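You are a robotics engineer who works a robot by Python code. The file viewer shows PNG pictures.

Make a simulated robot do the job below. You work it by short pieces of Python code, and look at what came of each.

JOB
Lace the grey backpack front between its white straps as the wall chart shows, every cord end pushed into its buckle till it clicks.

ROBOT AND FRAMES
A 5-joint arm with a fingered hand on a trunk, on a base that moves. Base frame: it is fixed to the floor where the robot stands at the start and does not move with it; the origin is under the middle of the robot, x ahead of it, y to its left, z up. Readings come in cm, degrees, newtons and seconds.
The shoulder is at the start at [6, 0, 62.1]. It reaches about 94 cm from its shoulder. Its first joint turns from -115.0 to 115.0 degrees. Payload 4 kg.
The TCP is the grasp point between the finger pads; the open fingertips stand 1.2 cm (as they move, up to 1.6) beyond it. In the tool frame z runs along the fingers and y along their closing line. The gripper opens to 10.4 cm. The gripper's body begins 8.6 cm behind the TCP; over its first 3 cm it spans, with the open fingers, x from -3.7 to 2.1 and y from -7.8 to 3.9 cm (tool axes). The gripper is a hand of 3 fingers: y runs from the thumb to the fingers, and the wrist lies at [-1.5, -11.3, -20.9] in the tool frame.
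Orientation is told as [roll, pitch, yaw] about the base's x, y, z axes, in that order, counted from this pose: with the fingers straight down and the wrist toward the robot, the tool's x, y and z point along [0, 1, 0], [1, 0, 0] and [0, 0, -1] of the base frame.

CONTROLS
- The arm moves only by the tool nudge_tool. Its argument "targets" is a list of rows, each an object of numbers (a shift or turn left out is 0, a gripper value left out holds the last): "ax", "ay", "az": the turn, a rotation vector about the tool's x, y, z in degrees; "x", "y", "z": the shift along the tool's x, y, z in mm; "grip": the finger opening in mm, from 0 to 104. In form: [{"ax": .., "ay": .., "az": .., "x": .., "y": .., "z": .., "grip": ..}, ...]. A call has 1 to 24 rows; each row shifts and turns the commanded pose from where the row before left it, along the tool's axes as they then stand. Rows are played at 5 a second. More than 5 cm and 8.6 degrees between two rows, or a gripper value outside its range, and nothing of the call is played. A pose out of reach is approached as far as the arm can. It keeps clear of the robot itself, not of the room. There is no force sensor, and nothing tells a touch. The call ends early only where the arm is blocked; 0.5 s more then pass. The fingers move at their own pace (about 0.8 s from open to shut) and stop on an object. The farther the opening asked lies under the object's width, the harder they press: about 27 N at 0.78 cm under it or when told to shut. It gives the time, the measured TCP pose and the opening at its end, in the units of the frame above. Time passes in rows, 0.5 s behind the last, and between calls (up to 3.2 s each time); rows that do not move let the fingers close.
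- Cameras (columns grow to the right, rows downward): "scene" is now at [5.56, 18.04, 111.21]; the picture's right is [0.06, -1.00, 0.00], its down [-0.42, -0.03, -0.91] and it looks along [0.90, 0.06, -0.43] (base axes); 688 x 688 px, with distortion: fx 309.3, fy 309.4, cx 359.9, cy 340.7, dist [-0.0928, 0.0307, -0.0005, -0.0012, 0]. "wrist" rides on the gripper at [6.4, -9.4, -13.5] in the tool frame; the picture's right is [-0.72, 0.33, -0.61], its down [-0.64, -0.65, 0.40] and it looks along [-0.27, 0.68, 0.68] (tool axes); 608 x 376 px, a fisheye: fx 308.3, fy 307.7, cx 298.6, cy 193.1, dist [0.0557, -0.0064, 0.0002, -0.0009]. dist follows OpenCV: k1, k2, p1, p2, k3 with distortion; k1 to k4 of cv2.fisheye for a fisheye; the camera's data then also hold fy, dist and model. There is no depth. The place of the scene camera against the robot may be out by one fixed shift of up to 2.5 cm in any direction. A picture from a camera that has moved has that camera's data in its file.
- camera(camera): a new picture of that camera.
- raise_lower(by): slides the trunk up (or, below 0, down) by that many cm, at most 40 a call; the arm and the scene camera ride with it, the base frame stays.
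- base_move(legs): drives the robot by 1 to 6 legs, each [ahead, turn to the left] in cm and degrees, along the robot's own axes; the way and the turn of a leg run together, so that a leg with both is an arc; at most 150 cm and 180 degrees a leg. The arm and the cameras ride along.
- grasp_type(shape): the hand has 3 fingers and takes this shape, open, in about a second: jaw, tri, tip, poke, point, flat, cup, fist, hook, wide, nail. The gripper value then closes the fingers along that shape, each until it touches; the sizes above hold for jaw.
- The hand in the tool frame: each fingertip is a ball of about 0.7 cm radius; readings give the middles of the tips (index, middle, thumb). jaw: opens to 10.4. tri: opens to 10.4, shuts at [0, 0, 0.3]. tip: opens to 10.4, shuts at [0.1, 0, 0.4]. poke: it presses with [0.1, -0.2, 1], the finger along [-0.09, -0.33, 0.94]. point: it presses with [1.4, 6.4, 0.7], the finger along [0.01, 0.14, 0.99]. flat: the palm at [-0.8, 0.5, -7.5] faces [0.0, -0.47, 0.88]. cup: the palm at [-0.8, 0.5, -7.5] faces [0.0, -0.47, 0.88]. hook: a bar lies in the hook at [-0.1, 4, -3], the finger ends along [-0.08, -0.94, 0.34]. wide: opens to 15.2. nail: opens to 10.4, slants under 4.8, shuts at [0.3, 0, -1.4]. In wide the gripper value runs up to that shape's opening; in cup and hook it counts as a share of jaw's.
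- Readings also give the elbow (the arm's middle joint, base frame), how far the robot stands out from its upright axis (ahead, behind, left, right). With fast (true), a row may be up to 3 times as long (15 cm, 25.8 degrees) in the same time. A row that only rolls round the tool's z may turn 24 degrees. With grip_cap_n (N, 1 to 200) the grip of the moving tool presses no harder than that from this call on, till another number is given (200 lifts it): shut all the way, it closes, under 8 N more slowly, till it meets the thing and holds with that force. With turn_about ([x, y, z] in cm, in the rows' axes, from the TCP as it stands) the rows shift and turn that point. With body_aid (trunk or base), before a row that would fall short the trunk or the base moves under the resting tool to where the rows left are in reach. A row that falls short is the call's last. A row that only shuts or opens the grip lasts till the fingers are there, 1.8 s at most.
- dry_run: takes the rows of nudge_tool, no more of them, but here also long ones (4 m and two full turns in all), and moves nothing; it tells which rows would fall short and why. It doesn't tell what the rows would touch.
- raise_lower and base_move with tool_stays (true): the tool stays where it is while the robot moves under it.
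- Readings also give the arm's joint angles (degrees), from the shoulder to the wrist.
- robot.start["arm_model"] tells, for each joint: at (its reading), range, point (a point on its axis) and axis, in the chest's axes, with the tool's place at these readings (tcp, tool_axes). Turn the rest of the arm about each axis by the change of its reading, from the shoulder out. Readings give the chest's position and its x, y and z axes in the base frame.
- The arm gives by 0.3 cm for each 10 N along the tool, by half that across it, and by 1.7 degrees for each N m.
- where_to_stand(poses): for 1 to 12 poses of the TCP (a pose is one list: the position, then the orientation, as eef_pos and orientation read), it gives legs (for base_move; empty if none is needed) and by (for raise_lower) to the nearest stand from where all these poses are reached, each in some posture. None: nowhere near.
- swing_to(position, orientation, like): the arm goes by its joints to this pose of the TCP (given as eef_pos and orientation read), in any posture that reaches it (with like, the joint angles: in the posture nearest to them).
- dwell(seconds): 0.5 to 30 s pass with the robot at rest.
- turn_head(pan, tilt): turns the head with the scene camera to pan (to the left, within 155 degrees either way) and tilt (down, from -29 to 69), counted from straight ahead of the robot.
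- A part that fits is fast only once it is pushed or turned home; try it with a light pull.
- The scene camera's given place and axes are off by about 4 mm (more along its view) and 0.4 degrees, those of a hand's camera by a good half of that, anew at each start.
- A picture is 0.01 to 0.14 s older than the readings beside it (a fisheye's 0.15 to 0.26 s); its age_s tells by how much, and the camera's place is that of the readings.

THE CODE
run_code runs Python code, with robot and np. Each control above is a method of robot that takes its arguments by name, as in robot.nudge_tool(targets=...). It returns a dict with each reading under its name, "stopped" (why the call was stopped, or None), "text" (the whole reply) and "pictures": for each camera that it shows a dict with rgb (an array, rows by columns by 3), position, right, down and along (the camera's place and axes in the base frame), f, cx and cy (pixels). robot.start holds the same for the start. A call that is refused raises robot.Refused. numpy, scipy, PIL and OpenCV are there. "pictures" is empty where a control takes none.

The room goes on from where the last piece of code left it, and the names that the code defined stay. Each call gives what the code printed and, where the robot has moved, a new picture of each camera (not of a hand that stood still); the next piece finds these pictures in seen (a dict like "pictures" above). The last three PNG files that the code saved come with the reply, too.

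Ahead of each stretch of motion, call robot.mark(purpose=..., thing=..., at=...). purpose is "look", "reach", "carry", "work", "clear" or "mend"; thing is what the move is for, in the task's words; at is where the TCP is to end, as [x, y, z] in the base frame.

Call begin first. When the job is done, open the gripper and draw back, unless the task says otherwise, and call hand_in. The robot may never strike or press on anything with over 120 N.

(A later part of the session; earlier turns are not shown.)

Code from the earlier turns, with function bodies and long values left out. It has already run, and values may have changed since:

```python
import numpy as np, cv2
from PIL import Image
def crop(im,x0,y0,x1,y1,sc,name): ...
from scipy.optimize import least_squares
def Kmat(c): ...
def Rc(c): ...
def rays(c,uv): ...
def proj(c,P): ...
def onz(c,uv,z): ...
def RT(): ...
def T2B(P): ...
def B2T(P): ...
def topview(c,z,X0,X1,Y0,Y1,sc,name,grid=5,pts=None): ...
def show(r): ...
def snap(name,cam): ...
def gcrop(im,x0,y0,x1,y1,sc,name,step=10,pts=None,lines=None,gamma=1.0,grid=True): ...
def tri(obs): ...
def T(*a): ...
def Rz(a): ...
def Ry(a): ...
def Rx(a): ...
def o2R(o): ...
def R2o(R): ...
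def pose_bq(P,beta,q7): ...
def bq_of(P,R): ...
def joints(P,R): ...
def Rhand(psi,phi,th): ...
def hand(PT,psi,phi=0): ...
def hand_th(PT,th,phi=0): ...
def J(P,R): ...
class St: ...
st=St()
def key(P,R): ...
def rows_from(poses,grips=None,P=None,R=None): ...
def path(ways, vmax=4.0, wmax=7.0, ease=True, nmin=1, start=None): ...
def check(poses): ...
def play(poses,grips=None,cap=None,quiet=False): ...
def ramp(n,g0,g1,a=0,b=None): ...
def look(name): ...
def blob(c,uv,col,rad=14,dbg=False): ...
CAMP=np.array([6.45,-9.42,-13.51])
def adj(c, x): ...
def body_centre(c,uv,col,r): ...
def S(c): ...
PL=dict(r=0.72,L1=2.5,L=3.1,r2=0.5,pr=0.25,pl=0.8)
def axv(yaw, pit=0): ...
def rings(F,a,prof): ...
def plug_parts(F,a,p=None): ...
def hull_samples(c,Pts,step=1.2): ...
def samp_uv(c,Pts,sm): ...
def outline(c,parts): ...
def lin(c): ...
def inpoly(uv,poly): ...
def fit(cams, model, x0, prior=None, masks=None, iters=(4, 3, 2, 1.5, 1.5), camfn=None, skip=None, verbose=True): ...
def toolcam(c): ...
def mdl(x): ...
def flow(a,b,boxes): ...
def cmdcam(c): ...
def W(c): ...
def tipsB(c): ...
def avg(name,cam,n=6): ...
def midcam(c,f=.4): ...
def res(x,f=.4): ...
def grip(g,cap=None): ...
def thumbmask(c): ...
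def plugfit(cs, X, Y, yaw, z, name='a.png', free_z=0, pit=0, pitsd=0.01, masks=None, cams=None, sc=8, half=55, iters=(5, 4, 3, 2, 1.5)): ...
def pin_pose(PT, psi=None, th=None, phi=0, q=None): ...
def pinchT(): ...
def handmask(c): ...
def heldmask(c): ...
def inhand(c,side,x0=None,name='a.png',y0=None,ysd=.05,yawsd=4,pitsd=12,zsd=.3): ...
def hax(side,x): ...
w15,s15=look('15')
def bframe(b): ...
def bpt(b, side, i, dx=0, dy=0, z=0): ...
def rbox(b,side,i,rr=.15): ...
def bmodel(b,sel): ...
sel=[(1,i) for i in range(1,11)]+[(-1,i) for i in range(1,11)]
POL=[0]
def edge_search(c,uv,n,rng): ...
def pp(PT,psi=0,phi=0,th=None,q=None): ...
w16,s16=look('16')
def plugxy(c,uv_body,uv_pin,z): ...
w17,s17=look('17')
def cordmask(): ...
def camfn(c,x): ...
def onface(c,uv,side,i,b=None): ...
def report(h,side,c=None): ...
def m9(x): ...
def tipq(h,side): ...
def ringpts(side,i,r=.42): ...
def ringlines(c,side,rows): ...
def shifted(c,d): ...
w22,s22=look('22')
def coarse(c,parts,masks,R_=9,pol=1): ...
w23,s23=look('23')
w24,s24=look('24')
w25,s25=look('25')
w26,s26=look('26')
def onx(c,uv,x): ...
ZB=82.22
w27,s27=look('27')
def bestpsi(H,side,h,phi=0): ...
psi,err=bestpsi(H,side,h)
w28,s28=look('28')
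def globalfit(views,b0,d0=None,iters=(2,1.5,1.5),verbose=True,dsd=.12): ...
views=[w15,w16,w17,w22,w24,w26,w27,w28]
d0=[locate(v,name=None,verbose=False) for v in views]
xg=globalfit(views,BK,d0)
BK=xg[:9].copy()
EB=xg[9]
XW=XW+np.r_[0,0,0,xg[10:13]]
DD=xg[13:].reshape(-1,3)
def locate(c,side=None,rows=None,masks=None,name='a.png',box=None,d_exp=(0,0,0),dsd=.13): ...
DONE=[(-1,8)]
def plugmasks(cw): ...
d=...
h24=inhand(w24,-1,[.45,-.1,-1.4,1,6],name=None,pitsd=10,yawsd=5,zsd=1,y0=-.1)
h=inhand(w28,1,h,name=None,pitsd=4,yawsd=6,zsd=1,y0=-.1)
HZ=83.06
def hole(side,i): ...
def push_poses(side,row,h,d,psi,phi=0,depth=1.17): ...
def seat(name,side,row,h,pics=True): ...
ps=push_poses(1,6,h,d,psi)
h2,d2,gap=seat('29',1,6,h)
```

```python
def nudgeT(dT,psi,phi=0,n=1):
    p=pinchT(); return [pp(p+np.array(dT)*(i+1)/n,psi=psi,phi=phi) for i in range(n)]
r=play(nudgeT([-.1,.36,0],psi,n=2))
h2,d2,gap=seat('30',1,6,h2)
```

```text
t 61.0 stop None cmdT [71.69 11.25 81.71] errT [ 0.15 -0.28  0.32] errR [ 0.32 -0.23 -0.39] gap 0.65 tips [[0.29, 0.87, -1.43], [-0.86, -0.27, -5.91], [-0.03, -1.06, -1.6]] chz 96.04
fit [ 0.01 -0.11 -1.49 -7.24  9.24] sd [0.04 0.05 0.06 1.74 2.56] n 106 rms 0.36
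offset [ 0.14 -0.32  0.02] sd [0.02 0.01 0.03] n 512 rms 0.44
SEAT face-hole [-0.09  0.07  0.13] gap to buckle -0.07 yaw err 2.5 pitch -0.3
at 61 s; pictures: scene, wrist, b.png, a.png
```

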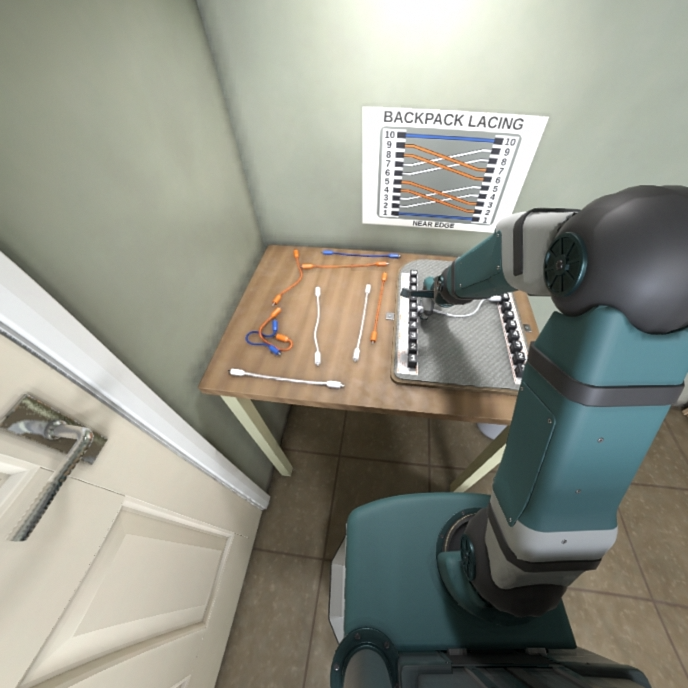

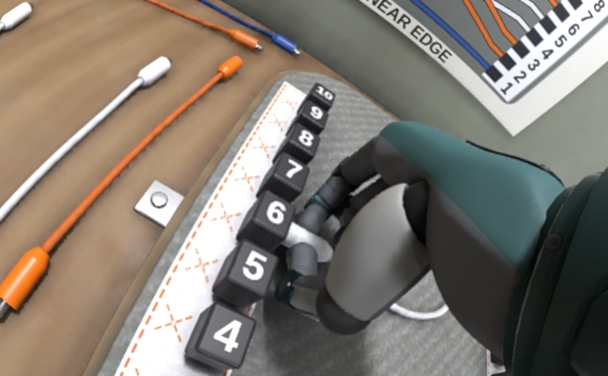

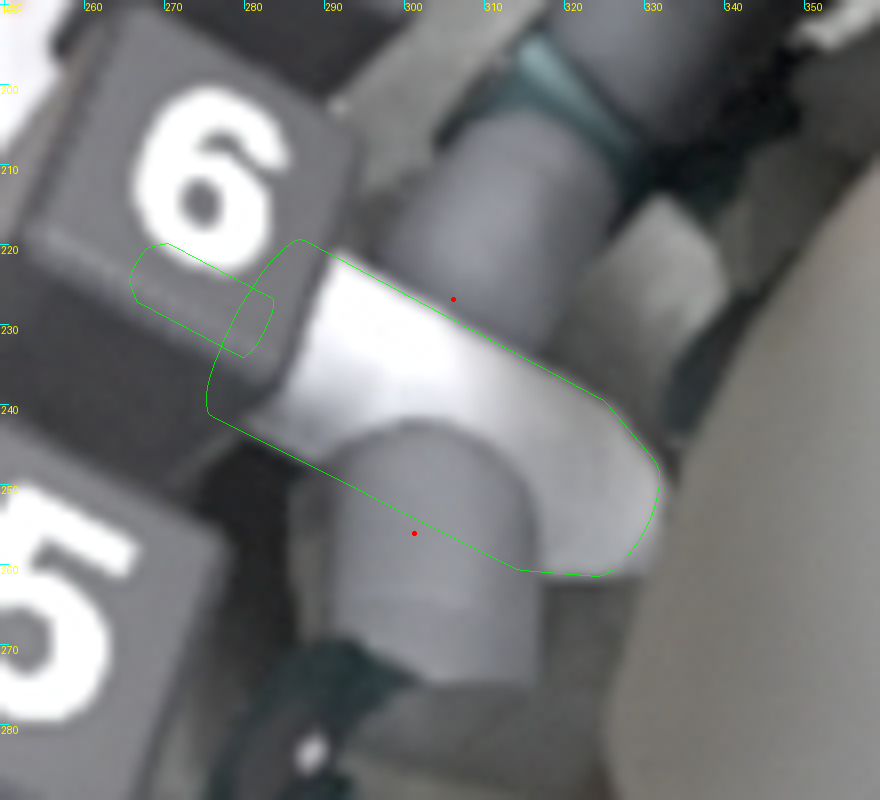

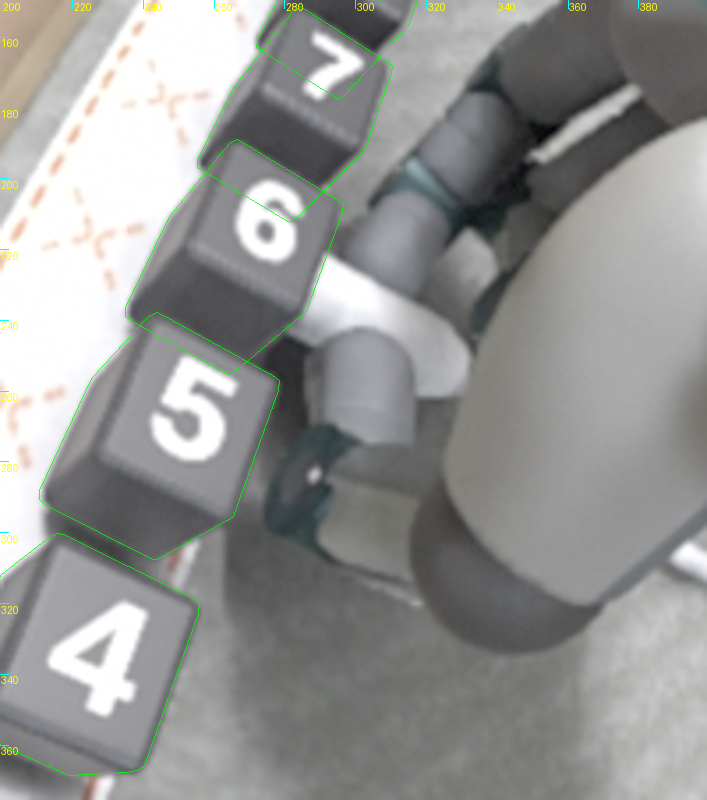

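```python
r=play(nudgeT([0,-1.05,0],psi,n=3),cap=5)
h3,d3,gap=seat('31',1,6,h2+[.3,0,0,0,0])
```

```text
t 62.1 stop None cmdT [71.68 10.18 81.71] errT [0.16 0.06 0.25] errR [-0.12 -0.19  0.21] gap 0.78 tips [[0.37, 0.87, -1.34], [-0.92, -0.18, -5.87], [0.46, -1.38, -1.48]] chz 95.96
fit [ 0.24 -0.12 -1.26 -4.62  3.26] sd [0.03 0.04 0.05 1.3  1.84] n 121 rms 0.32
offset [0.03 0.29 0.04] sd [0.01 0.01 0.02] n 520 rms 0.27
SEAT face-hole [-0.13 -0.12  0.09] gap to buckle 0.12 yaw err 0.0 pitch 4.9
at 62 s; pictures: scene, wrist, b.png, a.png
```

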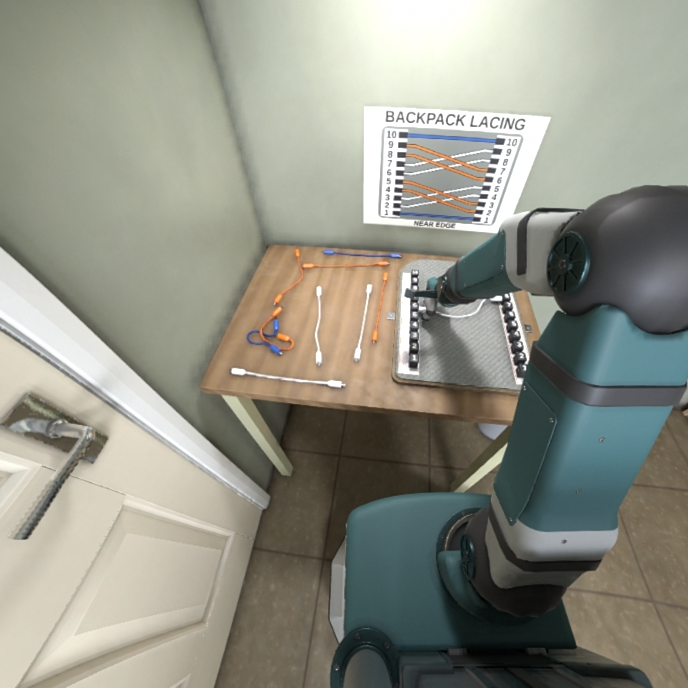

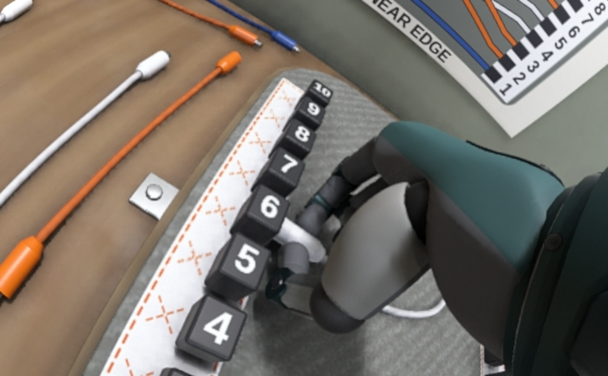

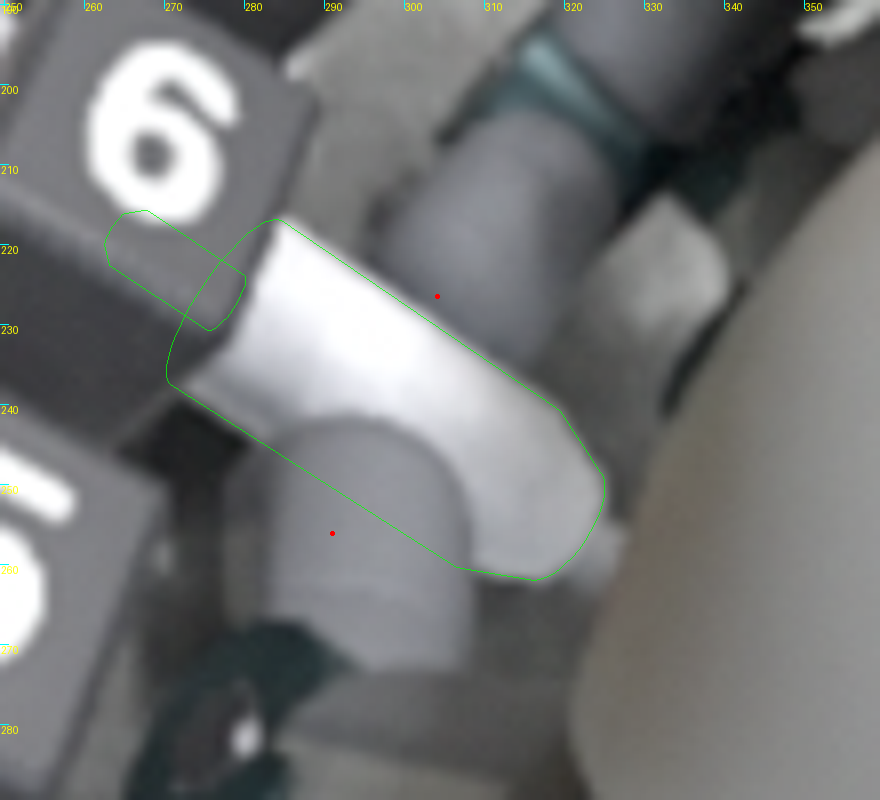

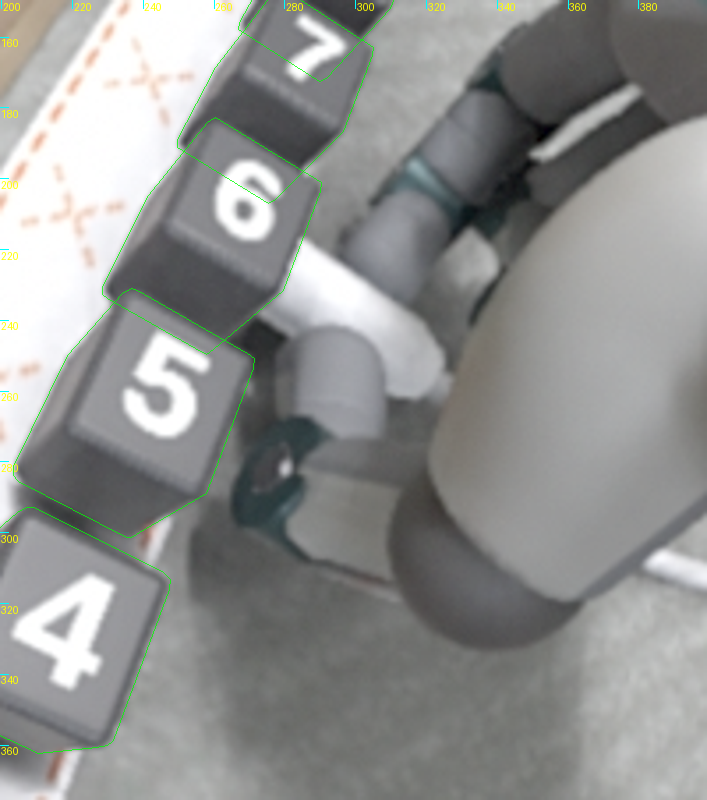

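```python
DONE.append((1,6))
for nm,PT,psp in (('WbN',(58.15,25.8,80.6),89),('WcN',(56,34.6,80.6),107),('OaN',(63.9,22.25,80.6),88),('WaR',(49.3,29.7,80.6),0),('WaL',(49.7,51.9,80.6),0)):
    for th,phi in (((-30,5),(-35,8),(-40,8),(-45,8),(-35,14)) if psp>40 else ((25,8),(30,8),(35,8),(25,14))):
        P,R,psi_=pin_pose(PT,th=th,phi=phi); print(nm,th,phi,'psi %.0f mis %.0f'%(psi_,psp-psi_),J(P,R),'cam',B2T(P+R@CAMP))
```

```text
WbN -30 5 psi 69 mis 20 [-25.94  13.15 137.04 -12.33 -47.94   0.  ] cam [44.41 21.81 88.79]
WbN -35 8 psi 75 mis 14 [-26.52  13.17 137.84 -13.99 -56.43   0.  ] cam [44.42 20.77 88.22]
WbN -40 8 psi 79 mis 10 [-26.86  13.37 140.13 -19.91 -61.52   0.  ] cam [44.2  19.95 87.16]
WbN -45 8 psi 81 mis 8 [-27.15  13.97 142.35 -26.31 -66.11   0.  ] cam [44.05 19.22 86.05]
WbN -35 14 psi 81 mis 8 [-26.95  13.35 135.35  -7.41 -62.88   0.  ] cam [45.08 20.35 89.05]
WcN -30 5 psi 79 mis 28 [-36.11  17.35 130.4   -9.89 -47.94   0.  ] cam [43.18 28.24 88.79]
WcN -35 8 psi 86 mis 21 [-36.66  17.33 131.22 -11.52 -56.43  -0.  ] cam [43.37 27.23 88.22]
WcN -40 8 psi 89 mis 18 [-36.97  17.39 133.57 -17.36 -61.52   0.  ] cam [43.29 26.39 87.16]
WcN -45 8 psi 91 mis 16 [-37.23  17.8  135.84 -23.63 -66.11   0.  ] cam [43.27 25.65 86.05]
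WcN -35 14 psi 91 mis 16 [-37.05  17.62 128.65  -4.98 -62.88   0.  ] cam [44.09 26.94 89.05]
OaN -30 5 psi 62 mis 26 [-18.69  17.21 130.62  -9.97 -47.94   0.  ] cam [49.76 20.02 88.79]
OaN -35 8 psi 68 mis 20 [-19.23  17.19 131.44 -11.61 -56.43   0.  ] cam [49.64 19.   88.22]
OaN -40 8 psi 71 mis 17 [-19.55  17.26 133.78 -17.45 -61.52   0.  ] cam [49.31 18.22 87.16]
OaN -45 8 psi 74 mis 14 [-19.81  17.68 136.05 -23.72 -66.11   0.  ] cam [49.07 17.52 86.05]
OaN -35 14 psi 73 mis 15 [-19.63  17.48 128.87  -5.06 -62.88   0.  ] cam [50.24 18.51 89.05]
WaR 25 8 psi 4 mis -4 [-31.62   7.75 146.13 -10.69  44.3   -0.  ] cam [41.97 29.67 95.37]
WaR 30 8 psi -0 mis 0 [-31.52   8.14 148.43 -16.33  50.73   0.  ] cam [41.98 29.05 95.36]
WaR 35 8 psi -4 mis 4 [-31.49   9.01 150.66 -22.64  56.43  -0.  ] cam [41.85 28.33 95.25]
WaR 25 14 psi -1 mis 1 [-31.52   7.79 143.69  -3.49  50.67  -0.  ] cam [43.58 30.32 96.06]
WaL 25 8 psi 21 mis -21 [-49.06  28.71 111.94   2.54  44.3    0.  ] cam [42.72 49.67 95.37]
WaL 30 8 psi 17 mis -17 [-49.    28.38 114.63  -2.77  50.73  -0.  ] cam [42.91 49.08 95.36]
WaL 35 8 psi 13 mis -13 [-48.98  28.34 117.21  -8.52  56.43  -0.  ] cam [43.01 48.36 95.25]
WaL 25 14 psi 16 mis -16 [-49.    29.32 109.06   9.61  50.67   0.  ] cam [44.06 50.77 96.06]
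at 62 s; pictures: none, as the robot has not moved
```

```python
def release_rows(side,psi,phi=0,g=21,back=.35):
    p0=pinchT(); p0[1]+=side*back
    return [pp(p0,psi=psi,phi=phi),pp(p0,psi=psi,phi=phi),pp(p0+[0,0,.25],psi=psi,phi=phi)],[g,g,g],p0
robot.mark(purpose='reach',thing='second white cord, near end',at=T2B((58.2,25.8,79.6)).round(1).tolist())
ps,gs,p0=release_rows(1,psi)
p2=path([pp(p0+[0,-.4,2.5],psi=psi),pp((67,15,89.5),th=-8),pp((60,24,87.5),th=-32),pp((58.15,25.8,84),th=-38)],vmax=3.5,start=ps[-1])
r=play(ps+p2,gs+ramp(len(p2),21,26,1,3),cap=25)
w32,s32=look('32')
pf=plugfit([w32],58.15,25.8,179,80.55,name='a.png')
gcrop(s32['rgb'],330,250,530,400,5,'c.png',grid=False)
```

```text
t 66.2 stop None cmdT [59.19 25.59 83.07] errT [ 0.1  -0.03  0.09] errR [-0.1   0.03 -0.01] gap 2.61 tips [[0.26, 2.05, -1.39], [-0.88, -0.41, -4.81], [0.19, -2.06, -1.5]] chz 95.96
fit [ 57.87  26.06 179.62  80.55   0.  ] sd [0.02 0.01 0.52 0.   0.01] n 104 rms 0.39
at 66 s; pictures: scene, wrist, a.png, c.png
```

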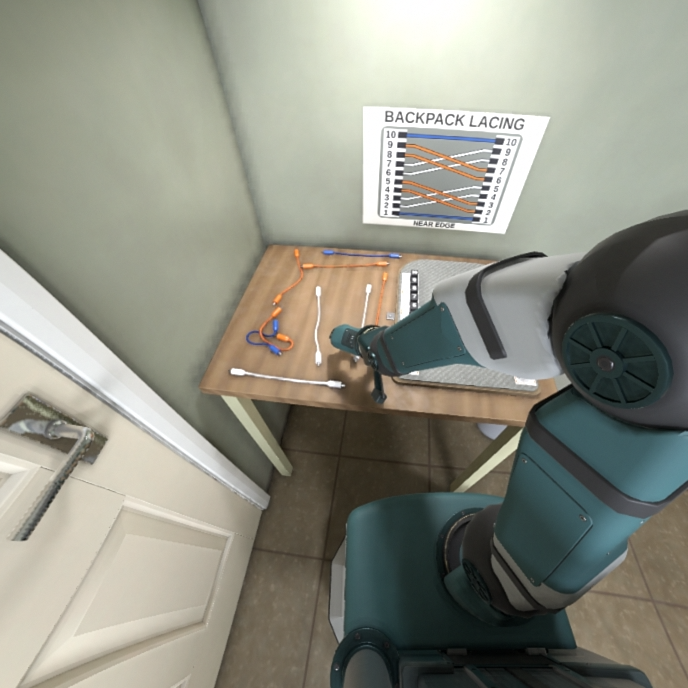

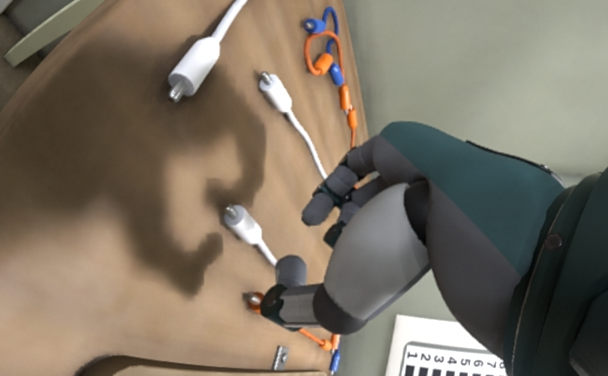

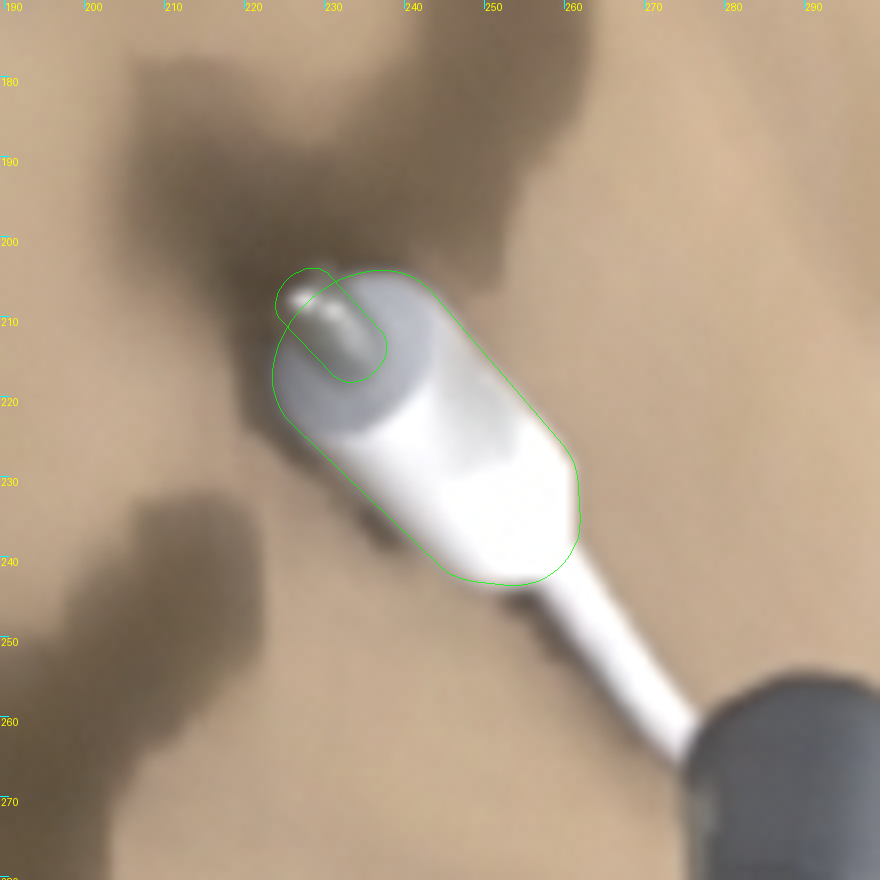

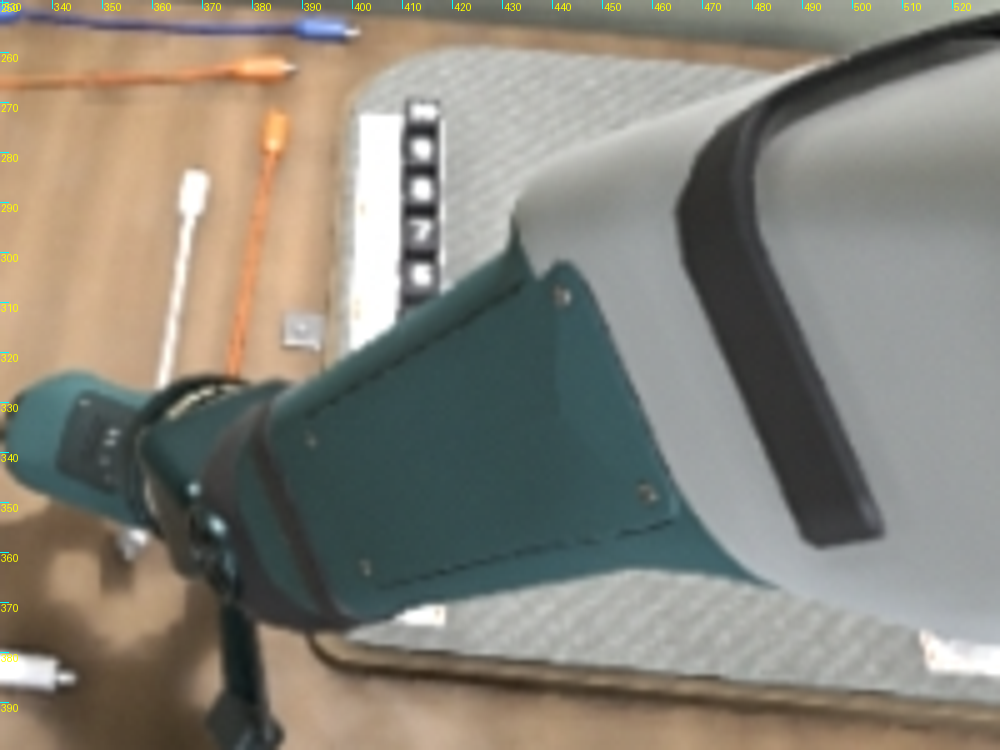

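```python
def pick(PT,th=None,psi=None,phi=0,cap=15,lift=2.2,shift=(0,0)):
    ps=path([pp(PT,th=th,psi=psi,phi=phi)],vmax=1.6)
    play(ps+[ps[-1]],[None]*len(ps)+[0],cap=cap)
    if lift: play(path([pp(np.array(PT)+[shift[0],shift[1],lift],th=th,psi=psi,phi=phi)],vmax=.9,ease=False))
pick((58.0,26.02,80.58),th=-38,shift=(.3,0))
w33,s33=look('33')
h=inhand(w33,1,[.25,-.1,-1.35,-10,-35],name='a.png',pitsd=15,yawsd=15,zsd=1,y0=-.1); report(h,1)
```

```text
t 68.1 stop None cmdT [59.04 25.82 79.65] errT [0.01 0.05 0.31] errR [ 0.26 -0.19 -0.05] gap 1.61 tips [[0.3, 1.32, -1.35], [-0.88, -0.41, -4.81], [0.19, -1.49, -1.44]] chz 95.96
t 69.2 stop None cmdT [59.34 25.81 81.85] errT [-0.01 -0.01  0.1 ] errR [-0.06 -0.19 -0.14] gap 0.96 tips [[0.32, 1.07, -1.38], [-0.72, -0.4, -5.39], [0.32, -1.36, -1.53]] chz 95.95
fit [  0.56  -0.08  -1.5   -8.4  -37.5 ] sd [0.03 0.05 0.06 1.26 0.57] n 89 rms 0.3
centre [58.02 26.15 82.69] yaw 169.0 pitch -0.2 tip [55.68 26.6  82.68]
at 69 s; pictures: scene, wrist, a.png
```

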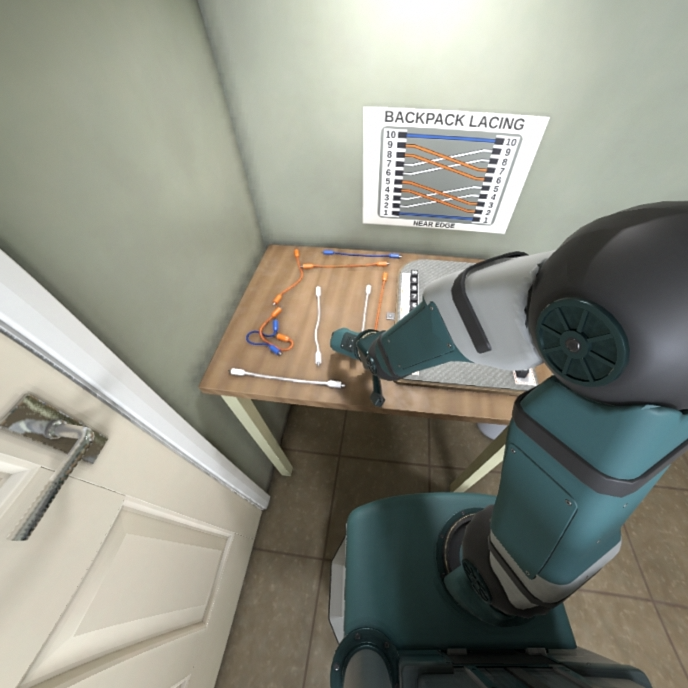

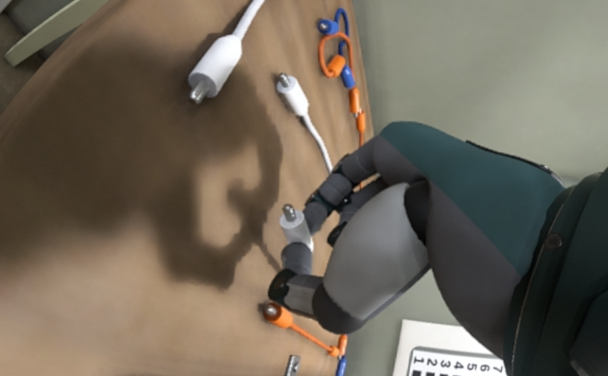

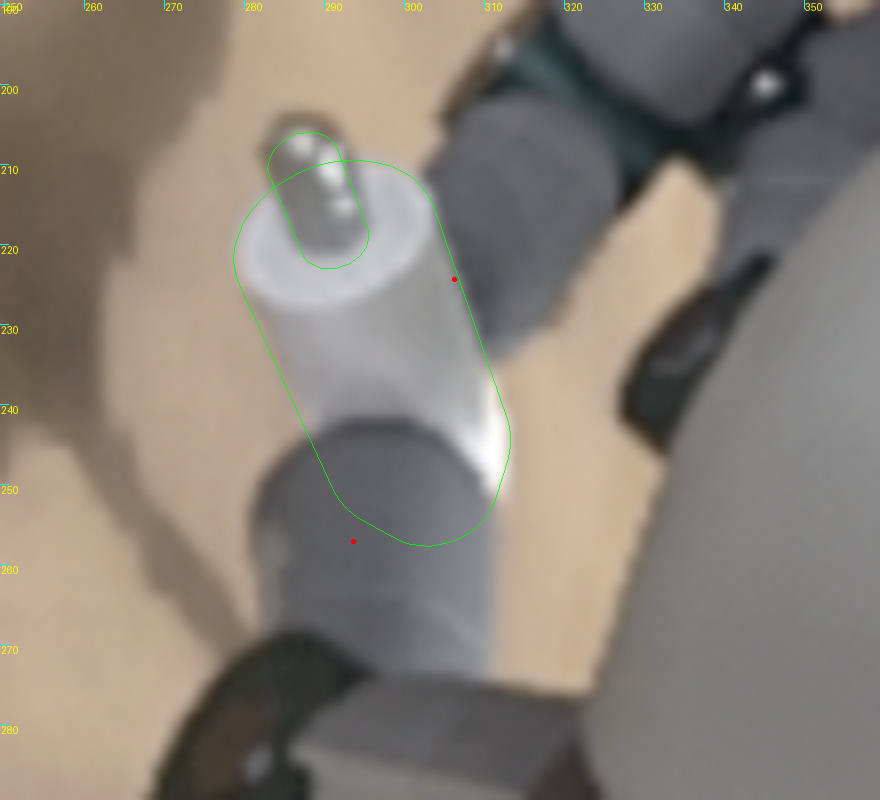

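```python
PL.update(pr=.24,pl=.92)
def smooth(ps,n=4,start=None):
    K=np.array([key(*(start or (st.P,st.R)))]*(n-1)+[key(*p) for p in ps]+[key(*ps[-1])]*(n-1))
    Ks=np.array([K[i:i+n].mean(0) for i in range(len(K)-n+1)])
    return [(k[:3],pose_bq(k[:3],k[3],k[4])) for k in Ks]
robot.mark(purpose='carry',thing='second white cord',at=T2B((75,8.5,81)).round(1).tolist())
ps=smooth(path([pp((64,26,93),th=-30),pp((75,24,106),th=-15),pp((80,13,111),th=-5),pp((84,-4.3,107.5),psi=0)],vmax=3.6,ease=False)); print(len(ps))
r=play(ps)
w34,s34=look('34')
gcrop(s34['rgb'],390,170,550,350,5,'c.png',grid=False)
h=inhand(w34,1,h,name='a.png',pitsd=15,yawsd=15,zsd=1,y0=-.1); report(h,1)
```

```text
21
t 73.9 stop None cmdT [ 84.12  -4.69 106.15] errT [-0.01 -0.04 -0.02] errR [ 0.06 -0.   -0.1 ] gap 0.81 tips [[0.33, 0.97, -1.39], [-0.82, -0.2, -5.84], [0.1, -1.34, -1.5]] chz 96.01
fit [  0.48  -0.09  -1.29  -1.8  -34.37] sd [0.04 0.05 0.06 1.51 0.76] n 94 rms 0.26
centre [ 84.03  -4.09 107.39] yaw 91.7 pitch 29.0 tip [ 83.97  -1.99 108.56]
at 74 s; pictures: scene, wrist, c.png, a.png
```

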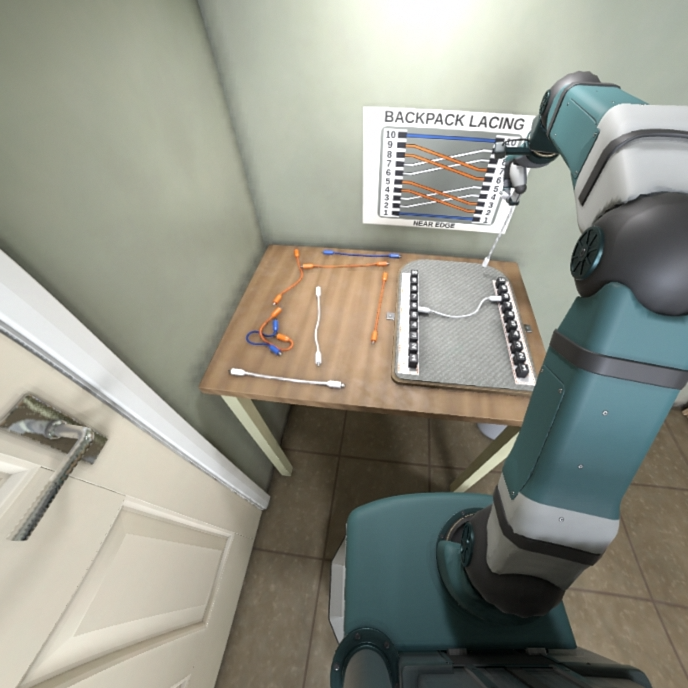

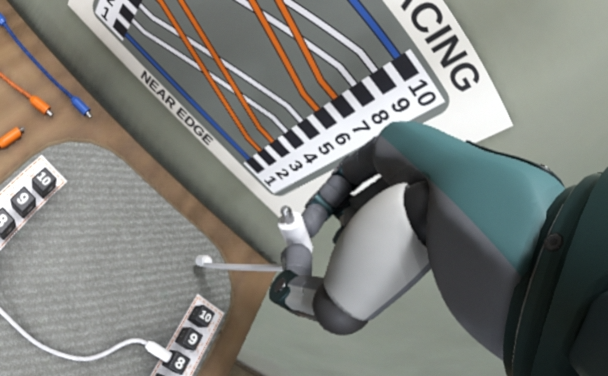

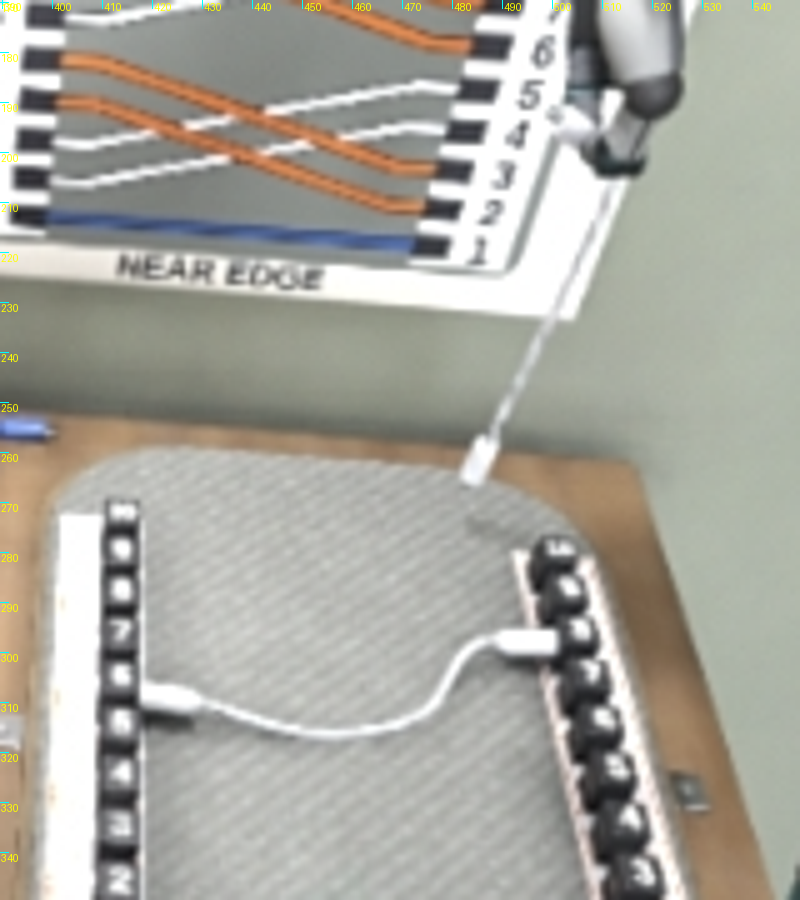

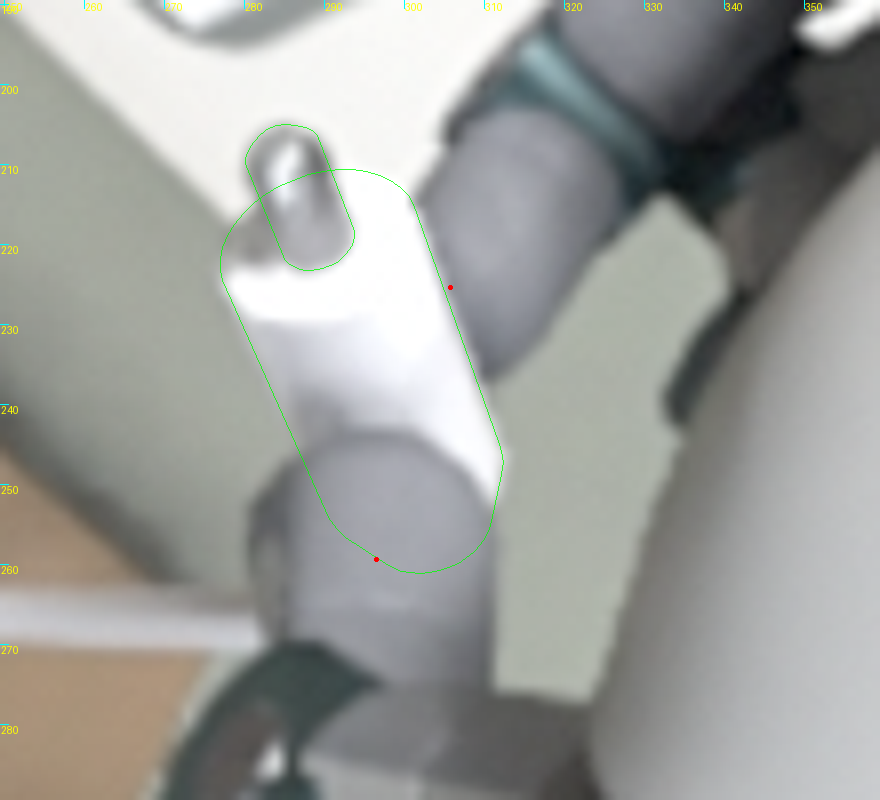

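```python
Pb_,e=tri([(W(w34),(202,261)),(S(s34),(485.5,261.5))]); print(B2T(Pb_),e)
w35,s35=look('35')
Image.fromarray(np.hstack([np.array(gcrop(w35['rgb'],160,220,260,320,6,None,grid=False)),np.array(gcrop(s35['rgb'],455,235,515,295,10,None,grid=False))])).save('a.png')
topview(S(s35),82,50,95,-18,20,18,'b.png')
```

```text
[89.12 -6.49 86.21] [array([0.2, 0.2]), array([-0.1, -0. ])]
at 77 s; pictures: a.png, b.png
```

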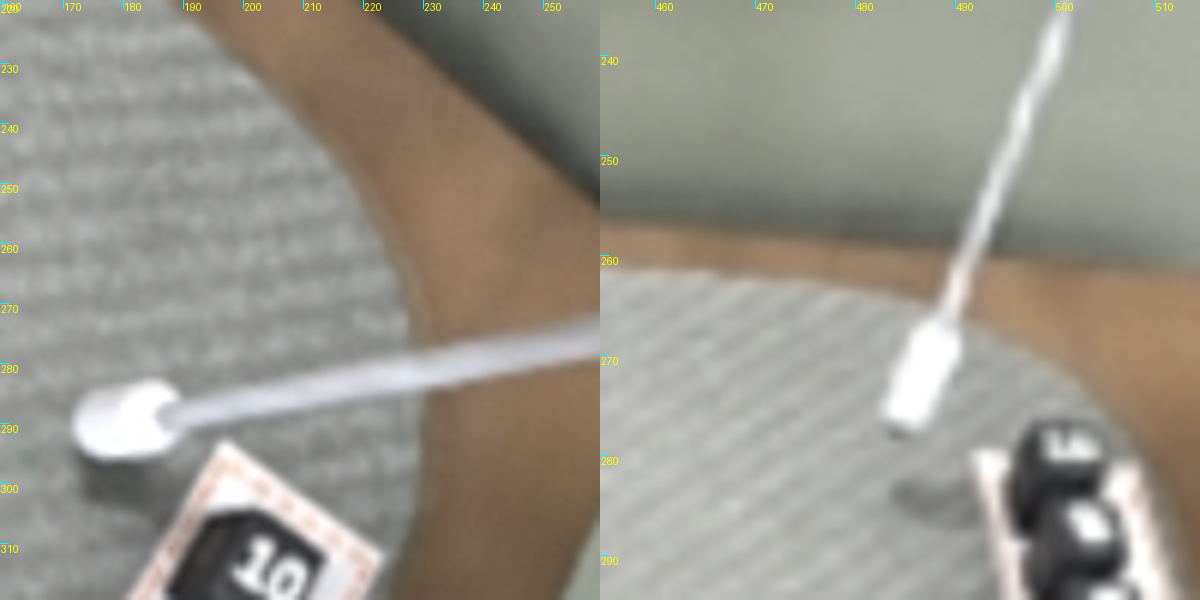

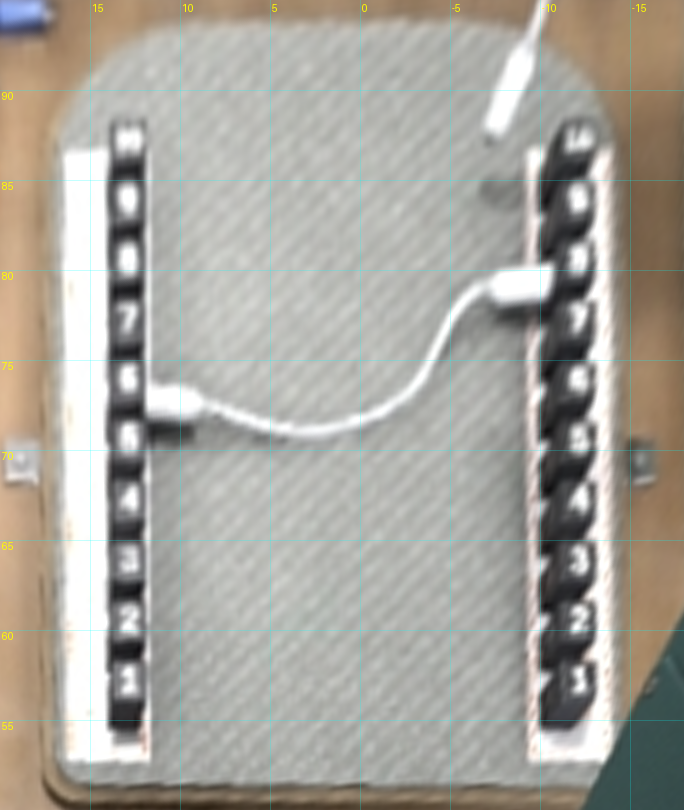

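```python
ps=path([pp((84,-3.8,105.3)),pp((84.3,1.8,103.2)),pp((85,7,98)),pp((85.3,9,92)),pp((81.5,8.3,86.5)),pp((77,7.6,84))],vmax=2.8); r=play(ps)
w36,s36=look('36')
topview(S(s36),82,60,95,-18,20,22,'b.png')
```

```text
t 80.4 stop None cmdT [77.12  7.4  82.61] errT [0.04 0.02 0.05] errR [ 0.1 -0.3 -0.3] gap 0.82 tips [[0.33, 0.97, -1.39], [-0.82, -0.2, -5.84], [0.1, -1.34, -1.5]] chz 96.01
at 80 s; pictures: scene, wrist, b.png
```

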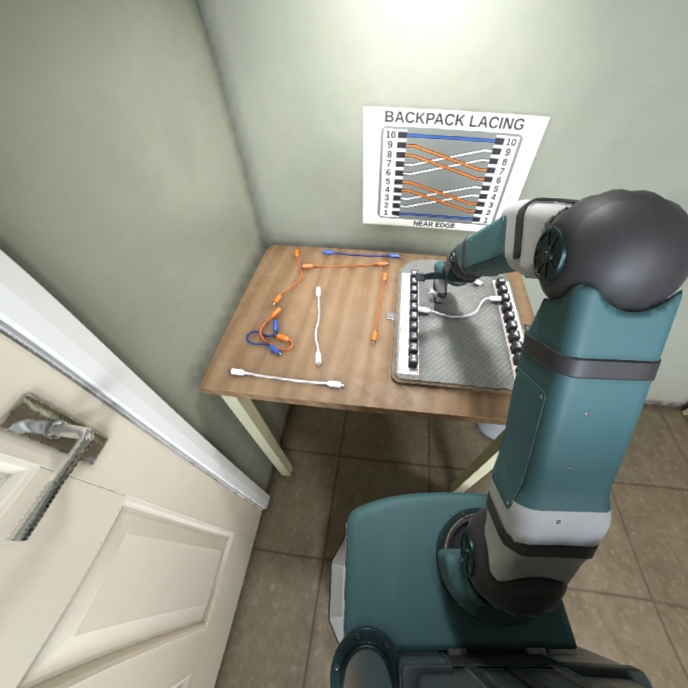

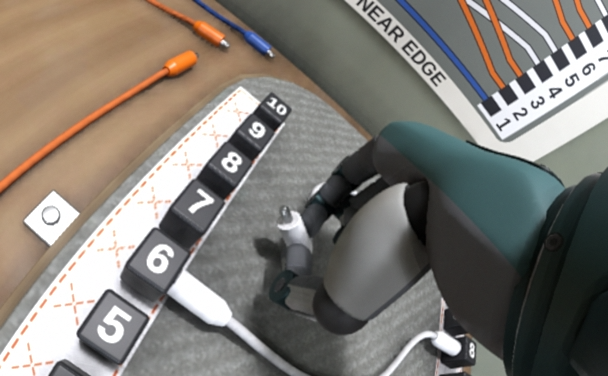

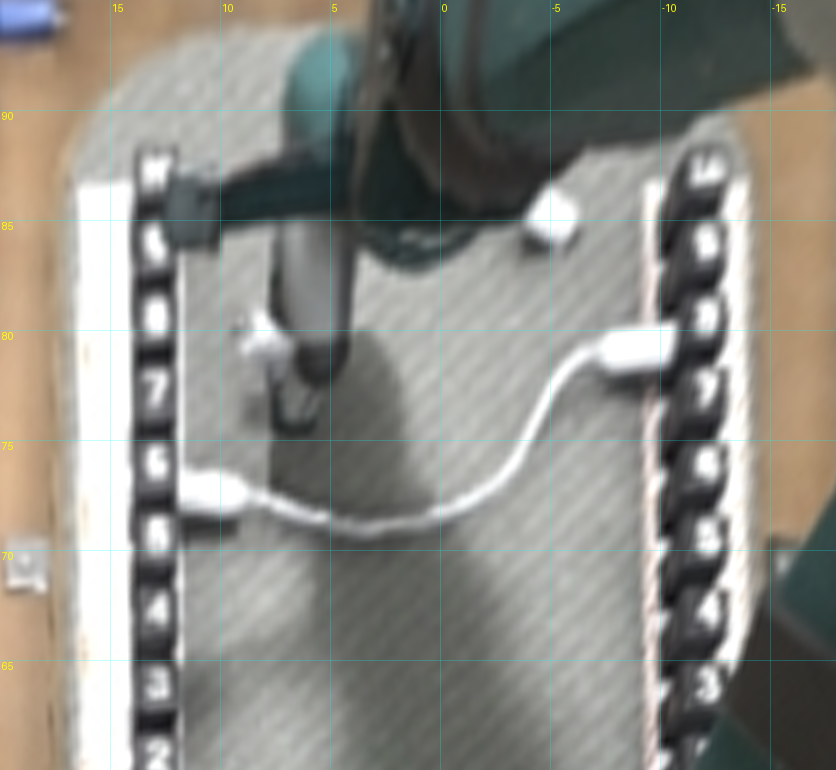

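```python
def level(PT,psi=0,phi=0,th=None,g=19,dy=0,z0=82.65,zb=None):
    zb=ZB if zb is None else zb; X,Y=PT[:2]
    ps=path([pp((X,Y,z0),psi=psi,phi=phi,th=th)],vmax=1.0,ease=False)
    e=pp((X,Y+dy,zb+.15),psi=psi,phi=phi,th=th); f=pp((X,Y+dy,zb),psi=psi,phi=phi,th=th)
    play(ps+[e,f,f],[None]*len(ps)+[g,g,g])
level((77,7.6),dy=.25)
w37,s37=look('37')
pf=plugfit([w37],77,7.9,90,82.17,name='a.png',masks=[heldmask(w37)],pitsd=5)
print(pinchT())
```

```text
t 84.1 stop None cmdT [77.12  7.65 80.83] errT [-0.01  0.1   0.08] errR [ 0.03 -0.2  -0.2 ] gap 1.92 tips [[0.34, 1.51, -1.36], [-0.82, -0.2, -5.84], [0.28, -1.9, -1.55]] chz 96.0
fit [76.95  8.27 96.49 82.17  5.19] sd [0.01 0.01 0.88 0.   1.13] n 130 rms 0.33
[77.    7.85 82.22]
at 84 s; pictures: scene, wrist, a.png
```

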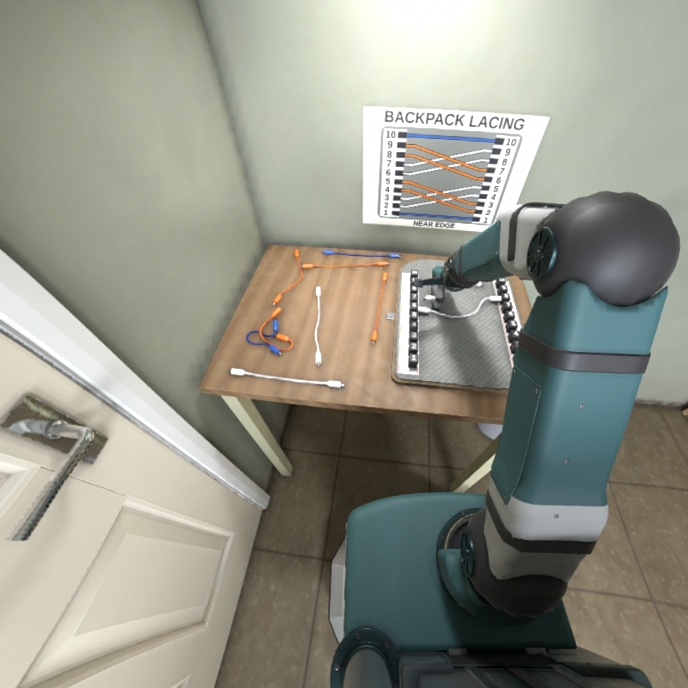

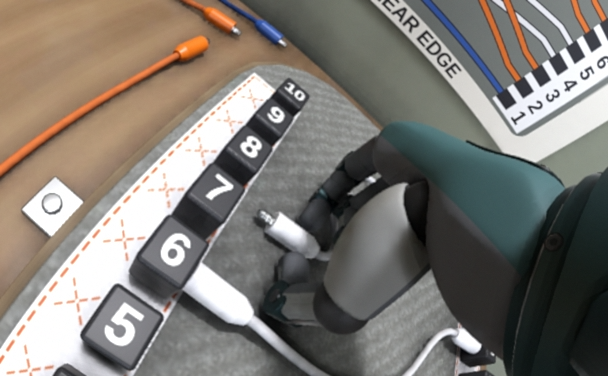

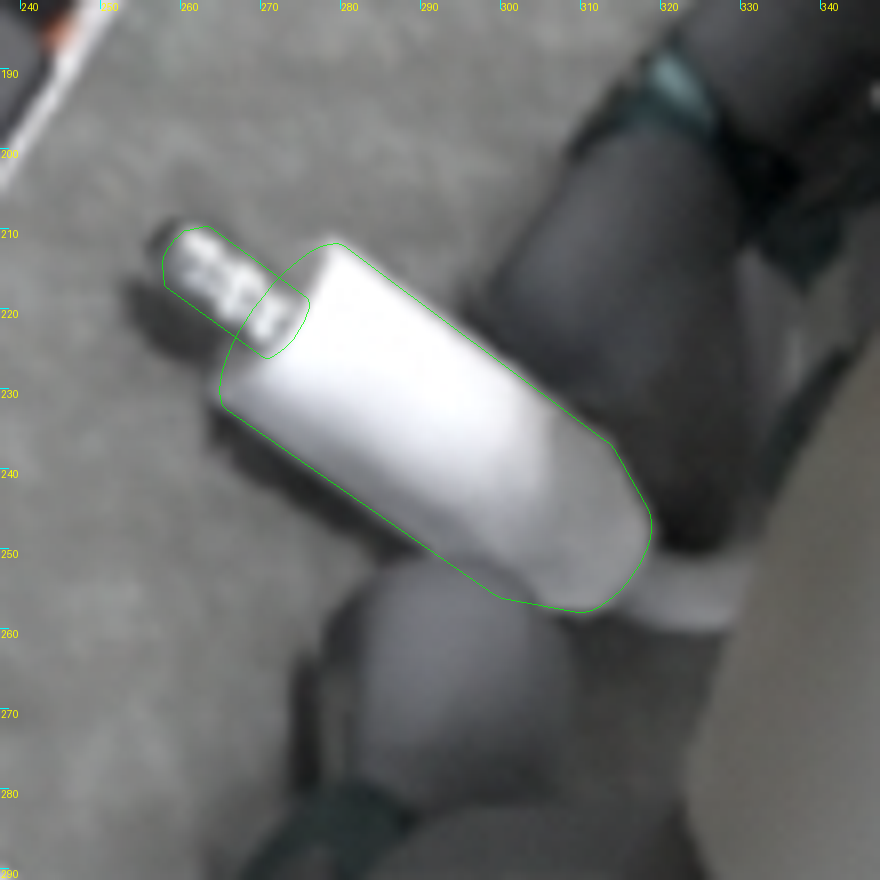

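```python
def grab(X,Y,psi=None,th=None,phi=0,z=None,cap=25):
    ps=path([pp((X,Y,ZB-.03 if z is None else z),psi=psi,th=th,phi=phi)],vmax=1.6)
    return play(ps+[ps[-1]],[None]*len(ps)+[0],cap=cap)
def held(name,side,x0=None,pit0=None,pic='b.png',pitsd=4,yawsd=8):
    w,_=look(name)
    if x0 is None:
        a=st.R.T@T2B([0,side,0]); pit=np.degrees(np.arcsin(-st.R[2,0]*side/np.hypot(st.R[2,0],st.R[2,2])))*-1
        x0=[.27,-.1,-1.38,-4*side,pit]
    h=inhand(w,side,x0,name=pic,pitsd=pitsd,yawsd=yawsd,zsd=1,y0=-.1); report(h,side); return h
def approach(side,row,h,phi=0,stand=.45,via=None,vmax=1.3,psi=None):
    H=hole(side,row)
    if psi is None: psi,err=bestpsi(H,side,h,phi); print('psi %.1f misalign %.1f'%(psi,err))
    q=tipq(h,side); p0=B2T(st.P+st.R@q); dist=np.linalg.norm((p0-H)[:2]); ways=[]
    if via is not None: ways=[pp(v,psi=psi,phi=phi,q=q) for v in via]
    else:
        m=p0*.6+(H-[0,side*1.2,0])*.4; m[2]=HZ+.25; 
        if side*(m[1]-H[1])>-1.0: m[1]=H[1]-side*1.0
        ways=[pp(m,psi=psi,phi=phi*.6,q=q)]
    ways+=[pp(H+[0,-side*(stand+.45),.12],psi=psi,phi=phi,q=q),pp(H+[0,-side*stand,.1],psi=psi,phi=phi,q=q)]
    play(path(ways,vmax=vmax,wmax=5)); return psi
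def aim(name,side,row,h,box=(120,100,420,376)):
    w,_=look(name); h=inhand(w,side,h,name='b.png',pitsd=4,yawsd=6,zsd=1,y0=-.1); d=locate(w,side=side,name='a.png',box=box,d_exp=(0,-side*.12,-.05))
    a=B2T(st.R@hax(side,h)); print('tip-hole',B2T(st.P+st.R@tipq(h,side))+d-hole(side,row),'yaw err %.1f pitch %.1f'%(np.degrees(np.arcsin(-a[0]*side)),np.degrees(np.arcsin(a[2]))))
    return h,d
grab(76.95,8.3,psi=0)
h=held('38',1,pic='c.png')
robot.mark(purpose='work',thing='white cord end into left buckle 7',at=T2B(hole(1,7)+[0,-1.5,-1.3]).round(1).tolist())
phi=13; psi=approach(1,7,h,phi=phi)
h,d=aim('39',1,7,h)
```

```text
t 85.6 stop None cmdT [77.07  8.11 80.8 ] errT [ 0.07 -0.11  0.11] errR [ 0.  -0.  -0.1] gap 1.11 tips [[0.29, 1.13, -1.4], [-0.73, -0.44, -4.67], [0.3, -1.38, -1.51]] chz 96.01
fit [ 0.36 -0.09 -1.36 -8.49 -1.67] sd [0.03 0.04 0.05 0.96 1.27] n 117 rms 0.35
centre [76.98  8.4  82.18] yaw 98.5 pitch 4.6 tip [76.63 10.77 82.37]
psi -3.4 misalign 8.5
t 87.0 stop None cmdT [74.85  9.07 81.47] errT [-0.03 -0.05  0.07] errR [-0.09  0.21 -0.01] gap 0.67 tips [[0.34, 0.82, -1.36], [-0.84, -0.33, -5.81], [0.23, -1.14, -1.62]] chz 96.01
fit [ 0.37 -0.08 -1.37 -9.58 -2.91] sd [0.03 0.04 0.05 0.88 1.09] n 115 rms 0.35
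offset [-0.02 -0.27 -0.1 ] sd [0.01 0.   0.02] n 575 rms 0.28
tip-hole [-0.04 -0.72  0.07] yaw err 4.4 pitch 9.0
at 87 s; pictures: scene, wrist, c.png, b.png, a.png
```

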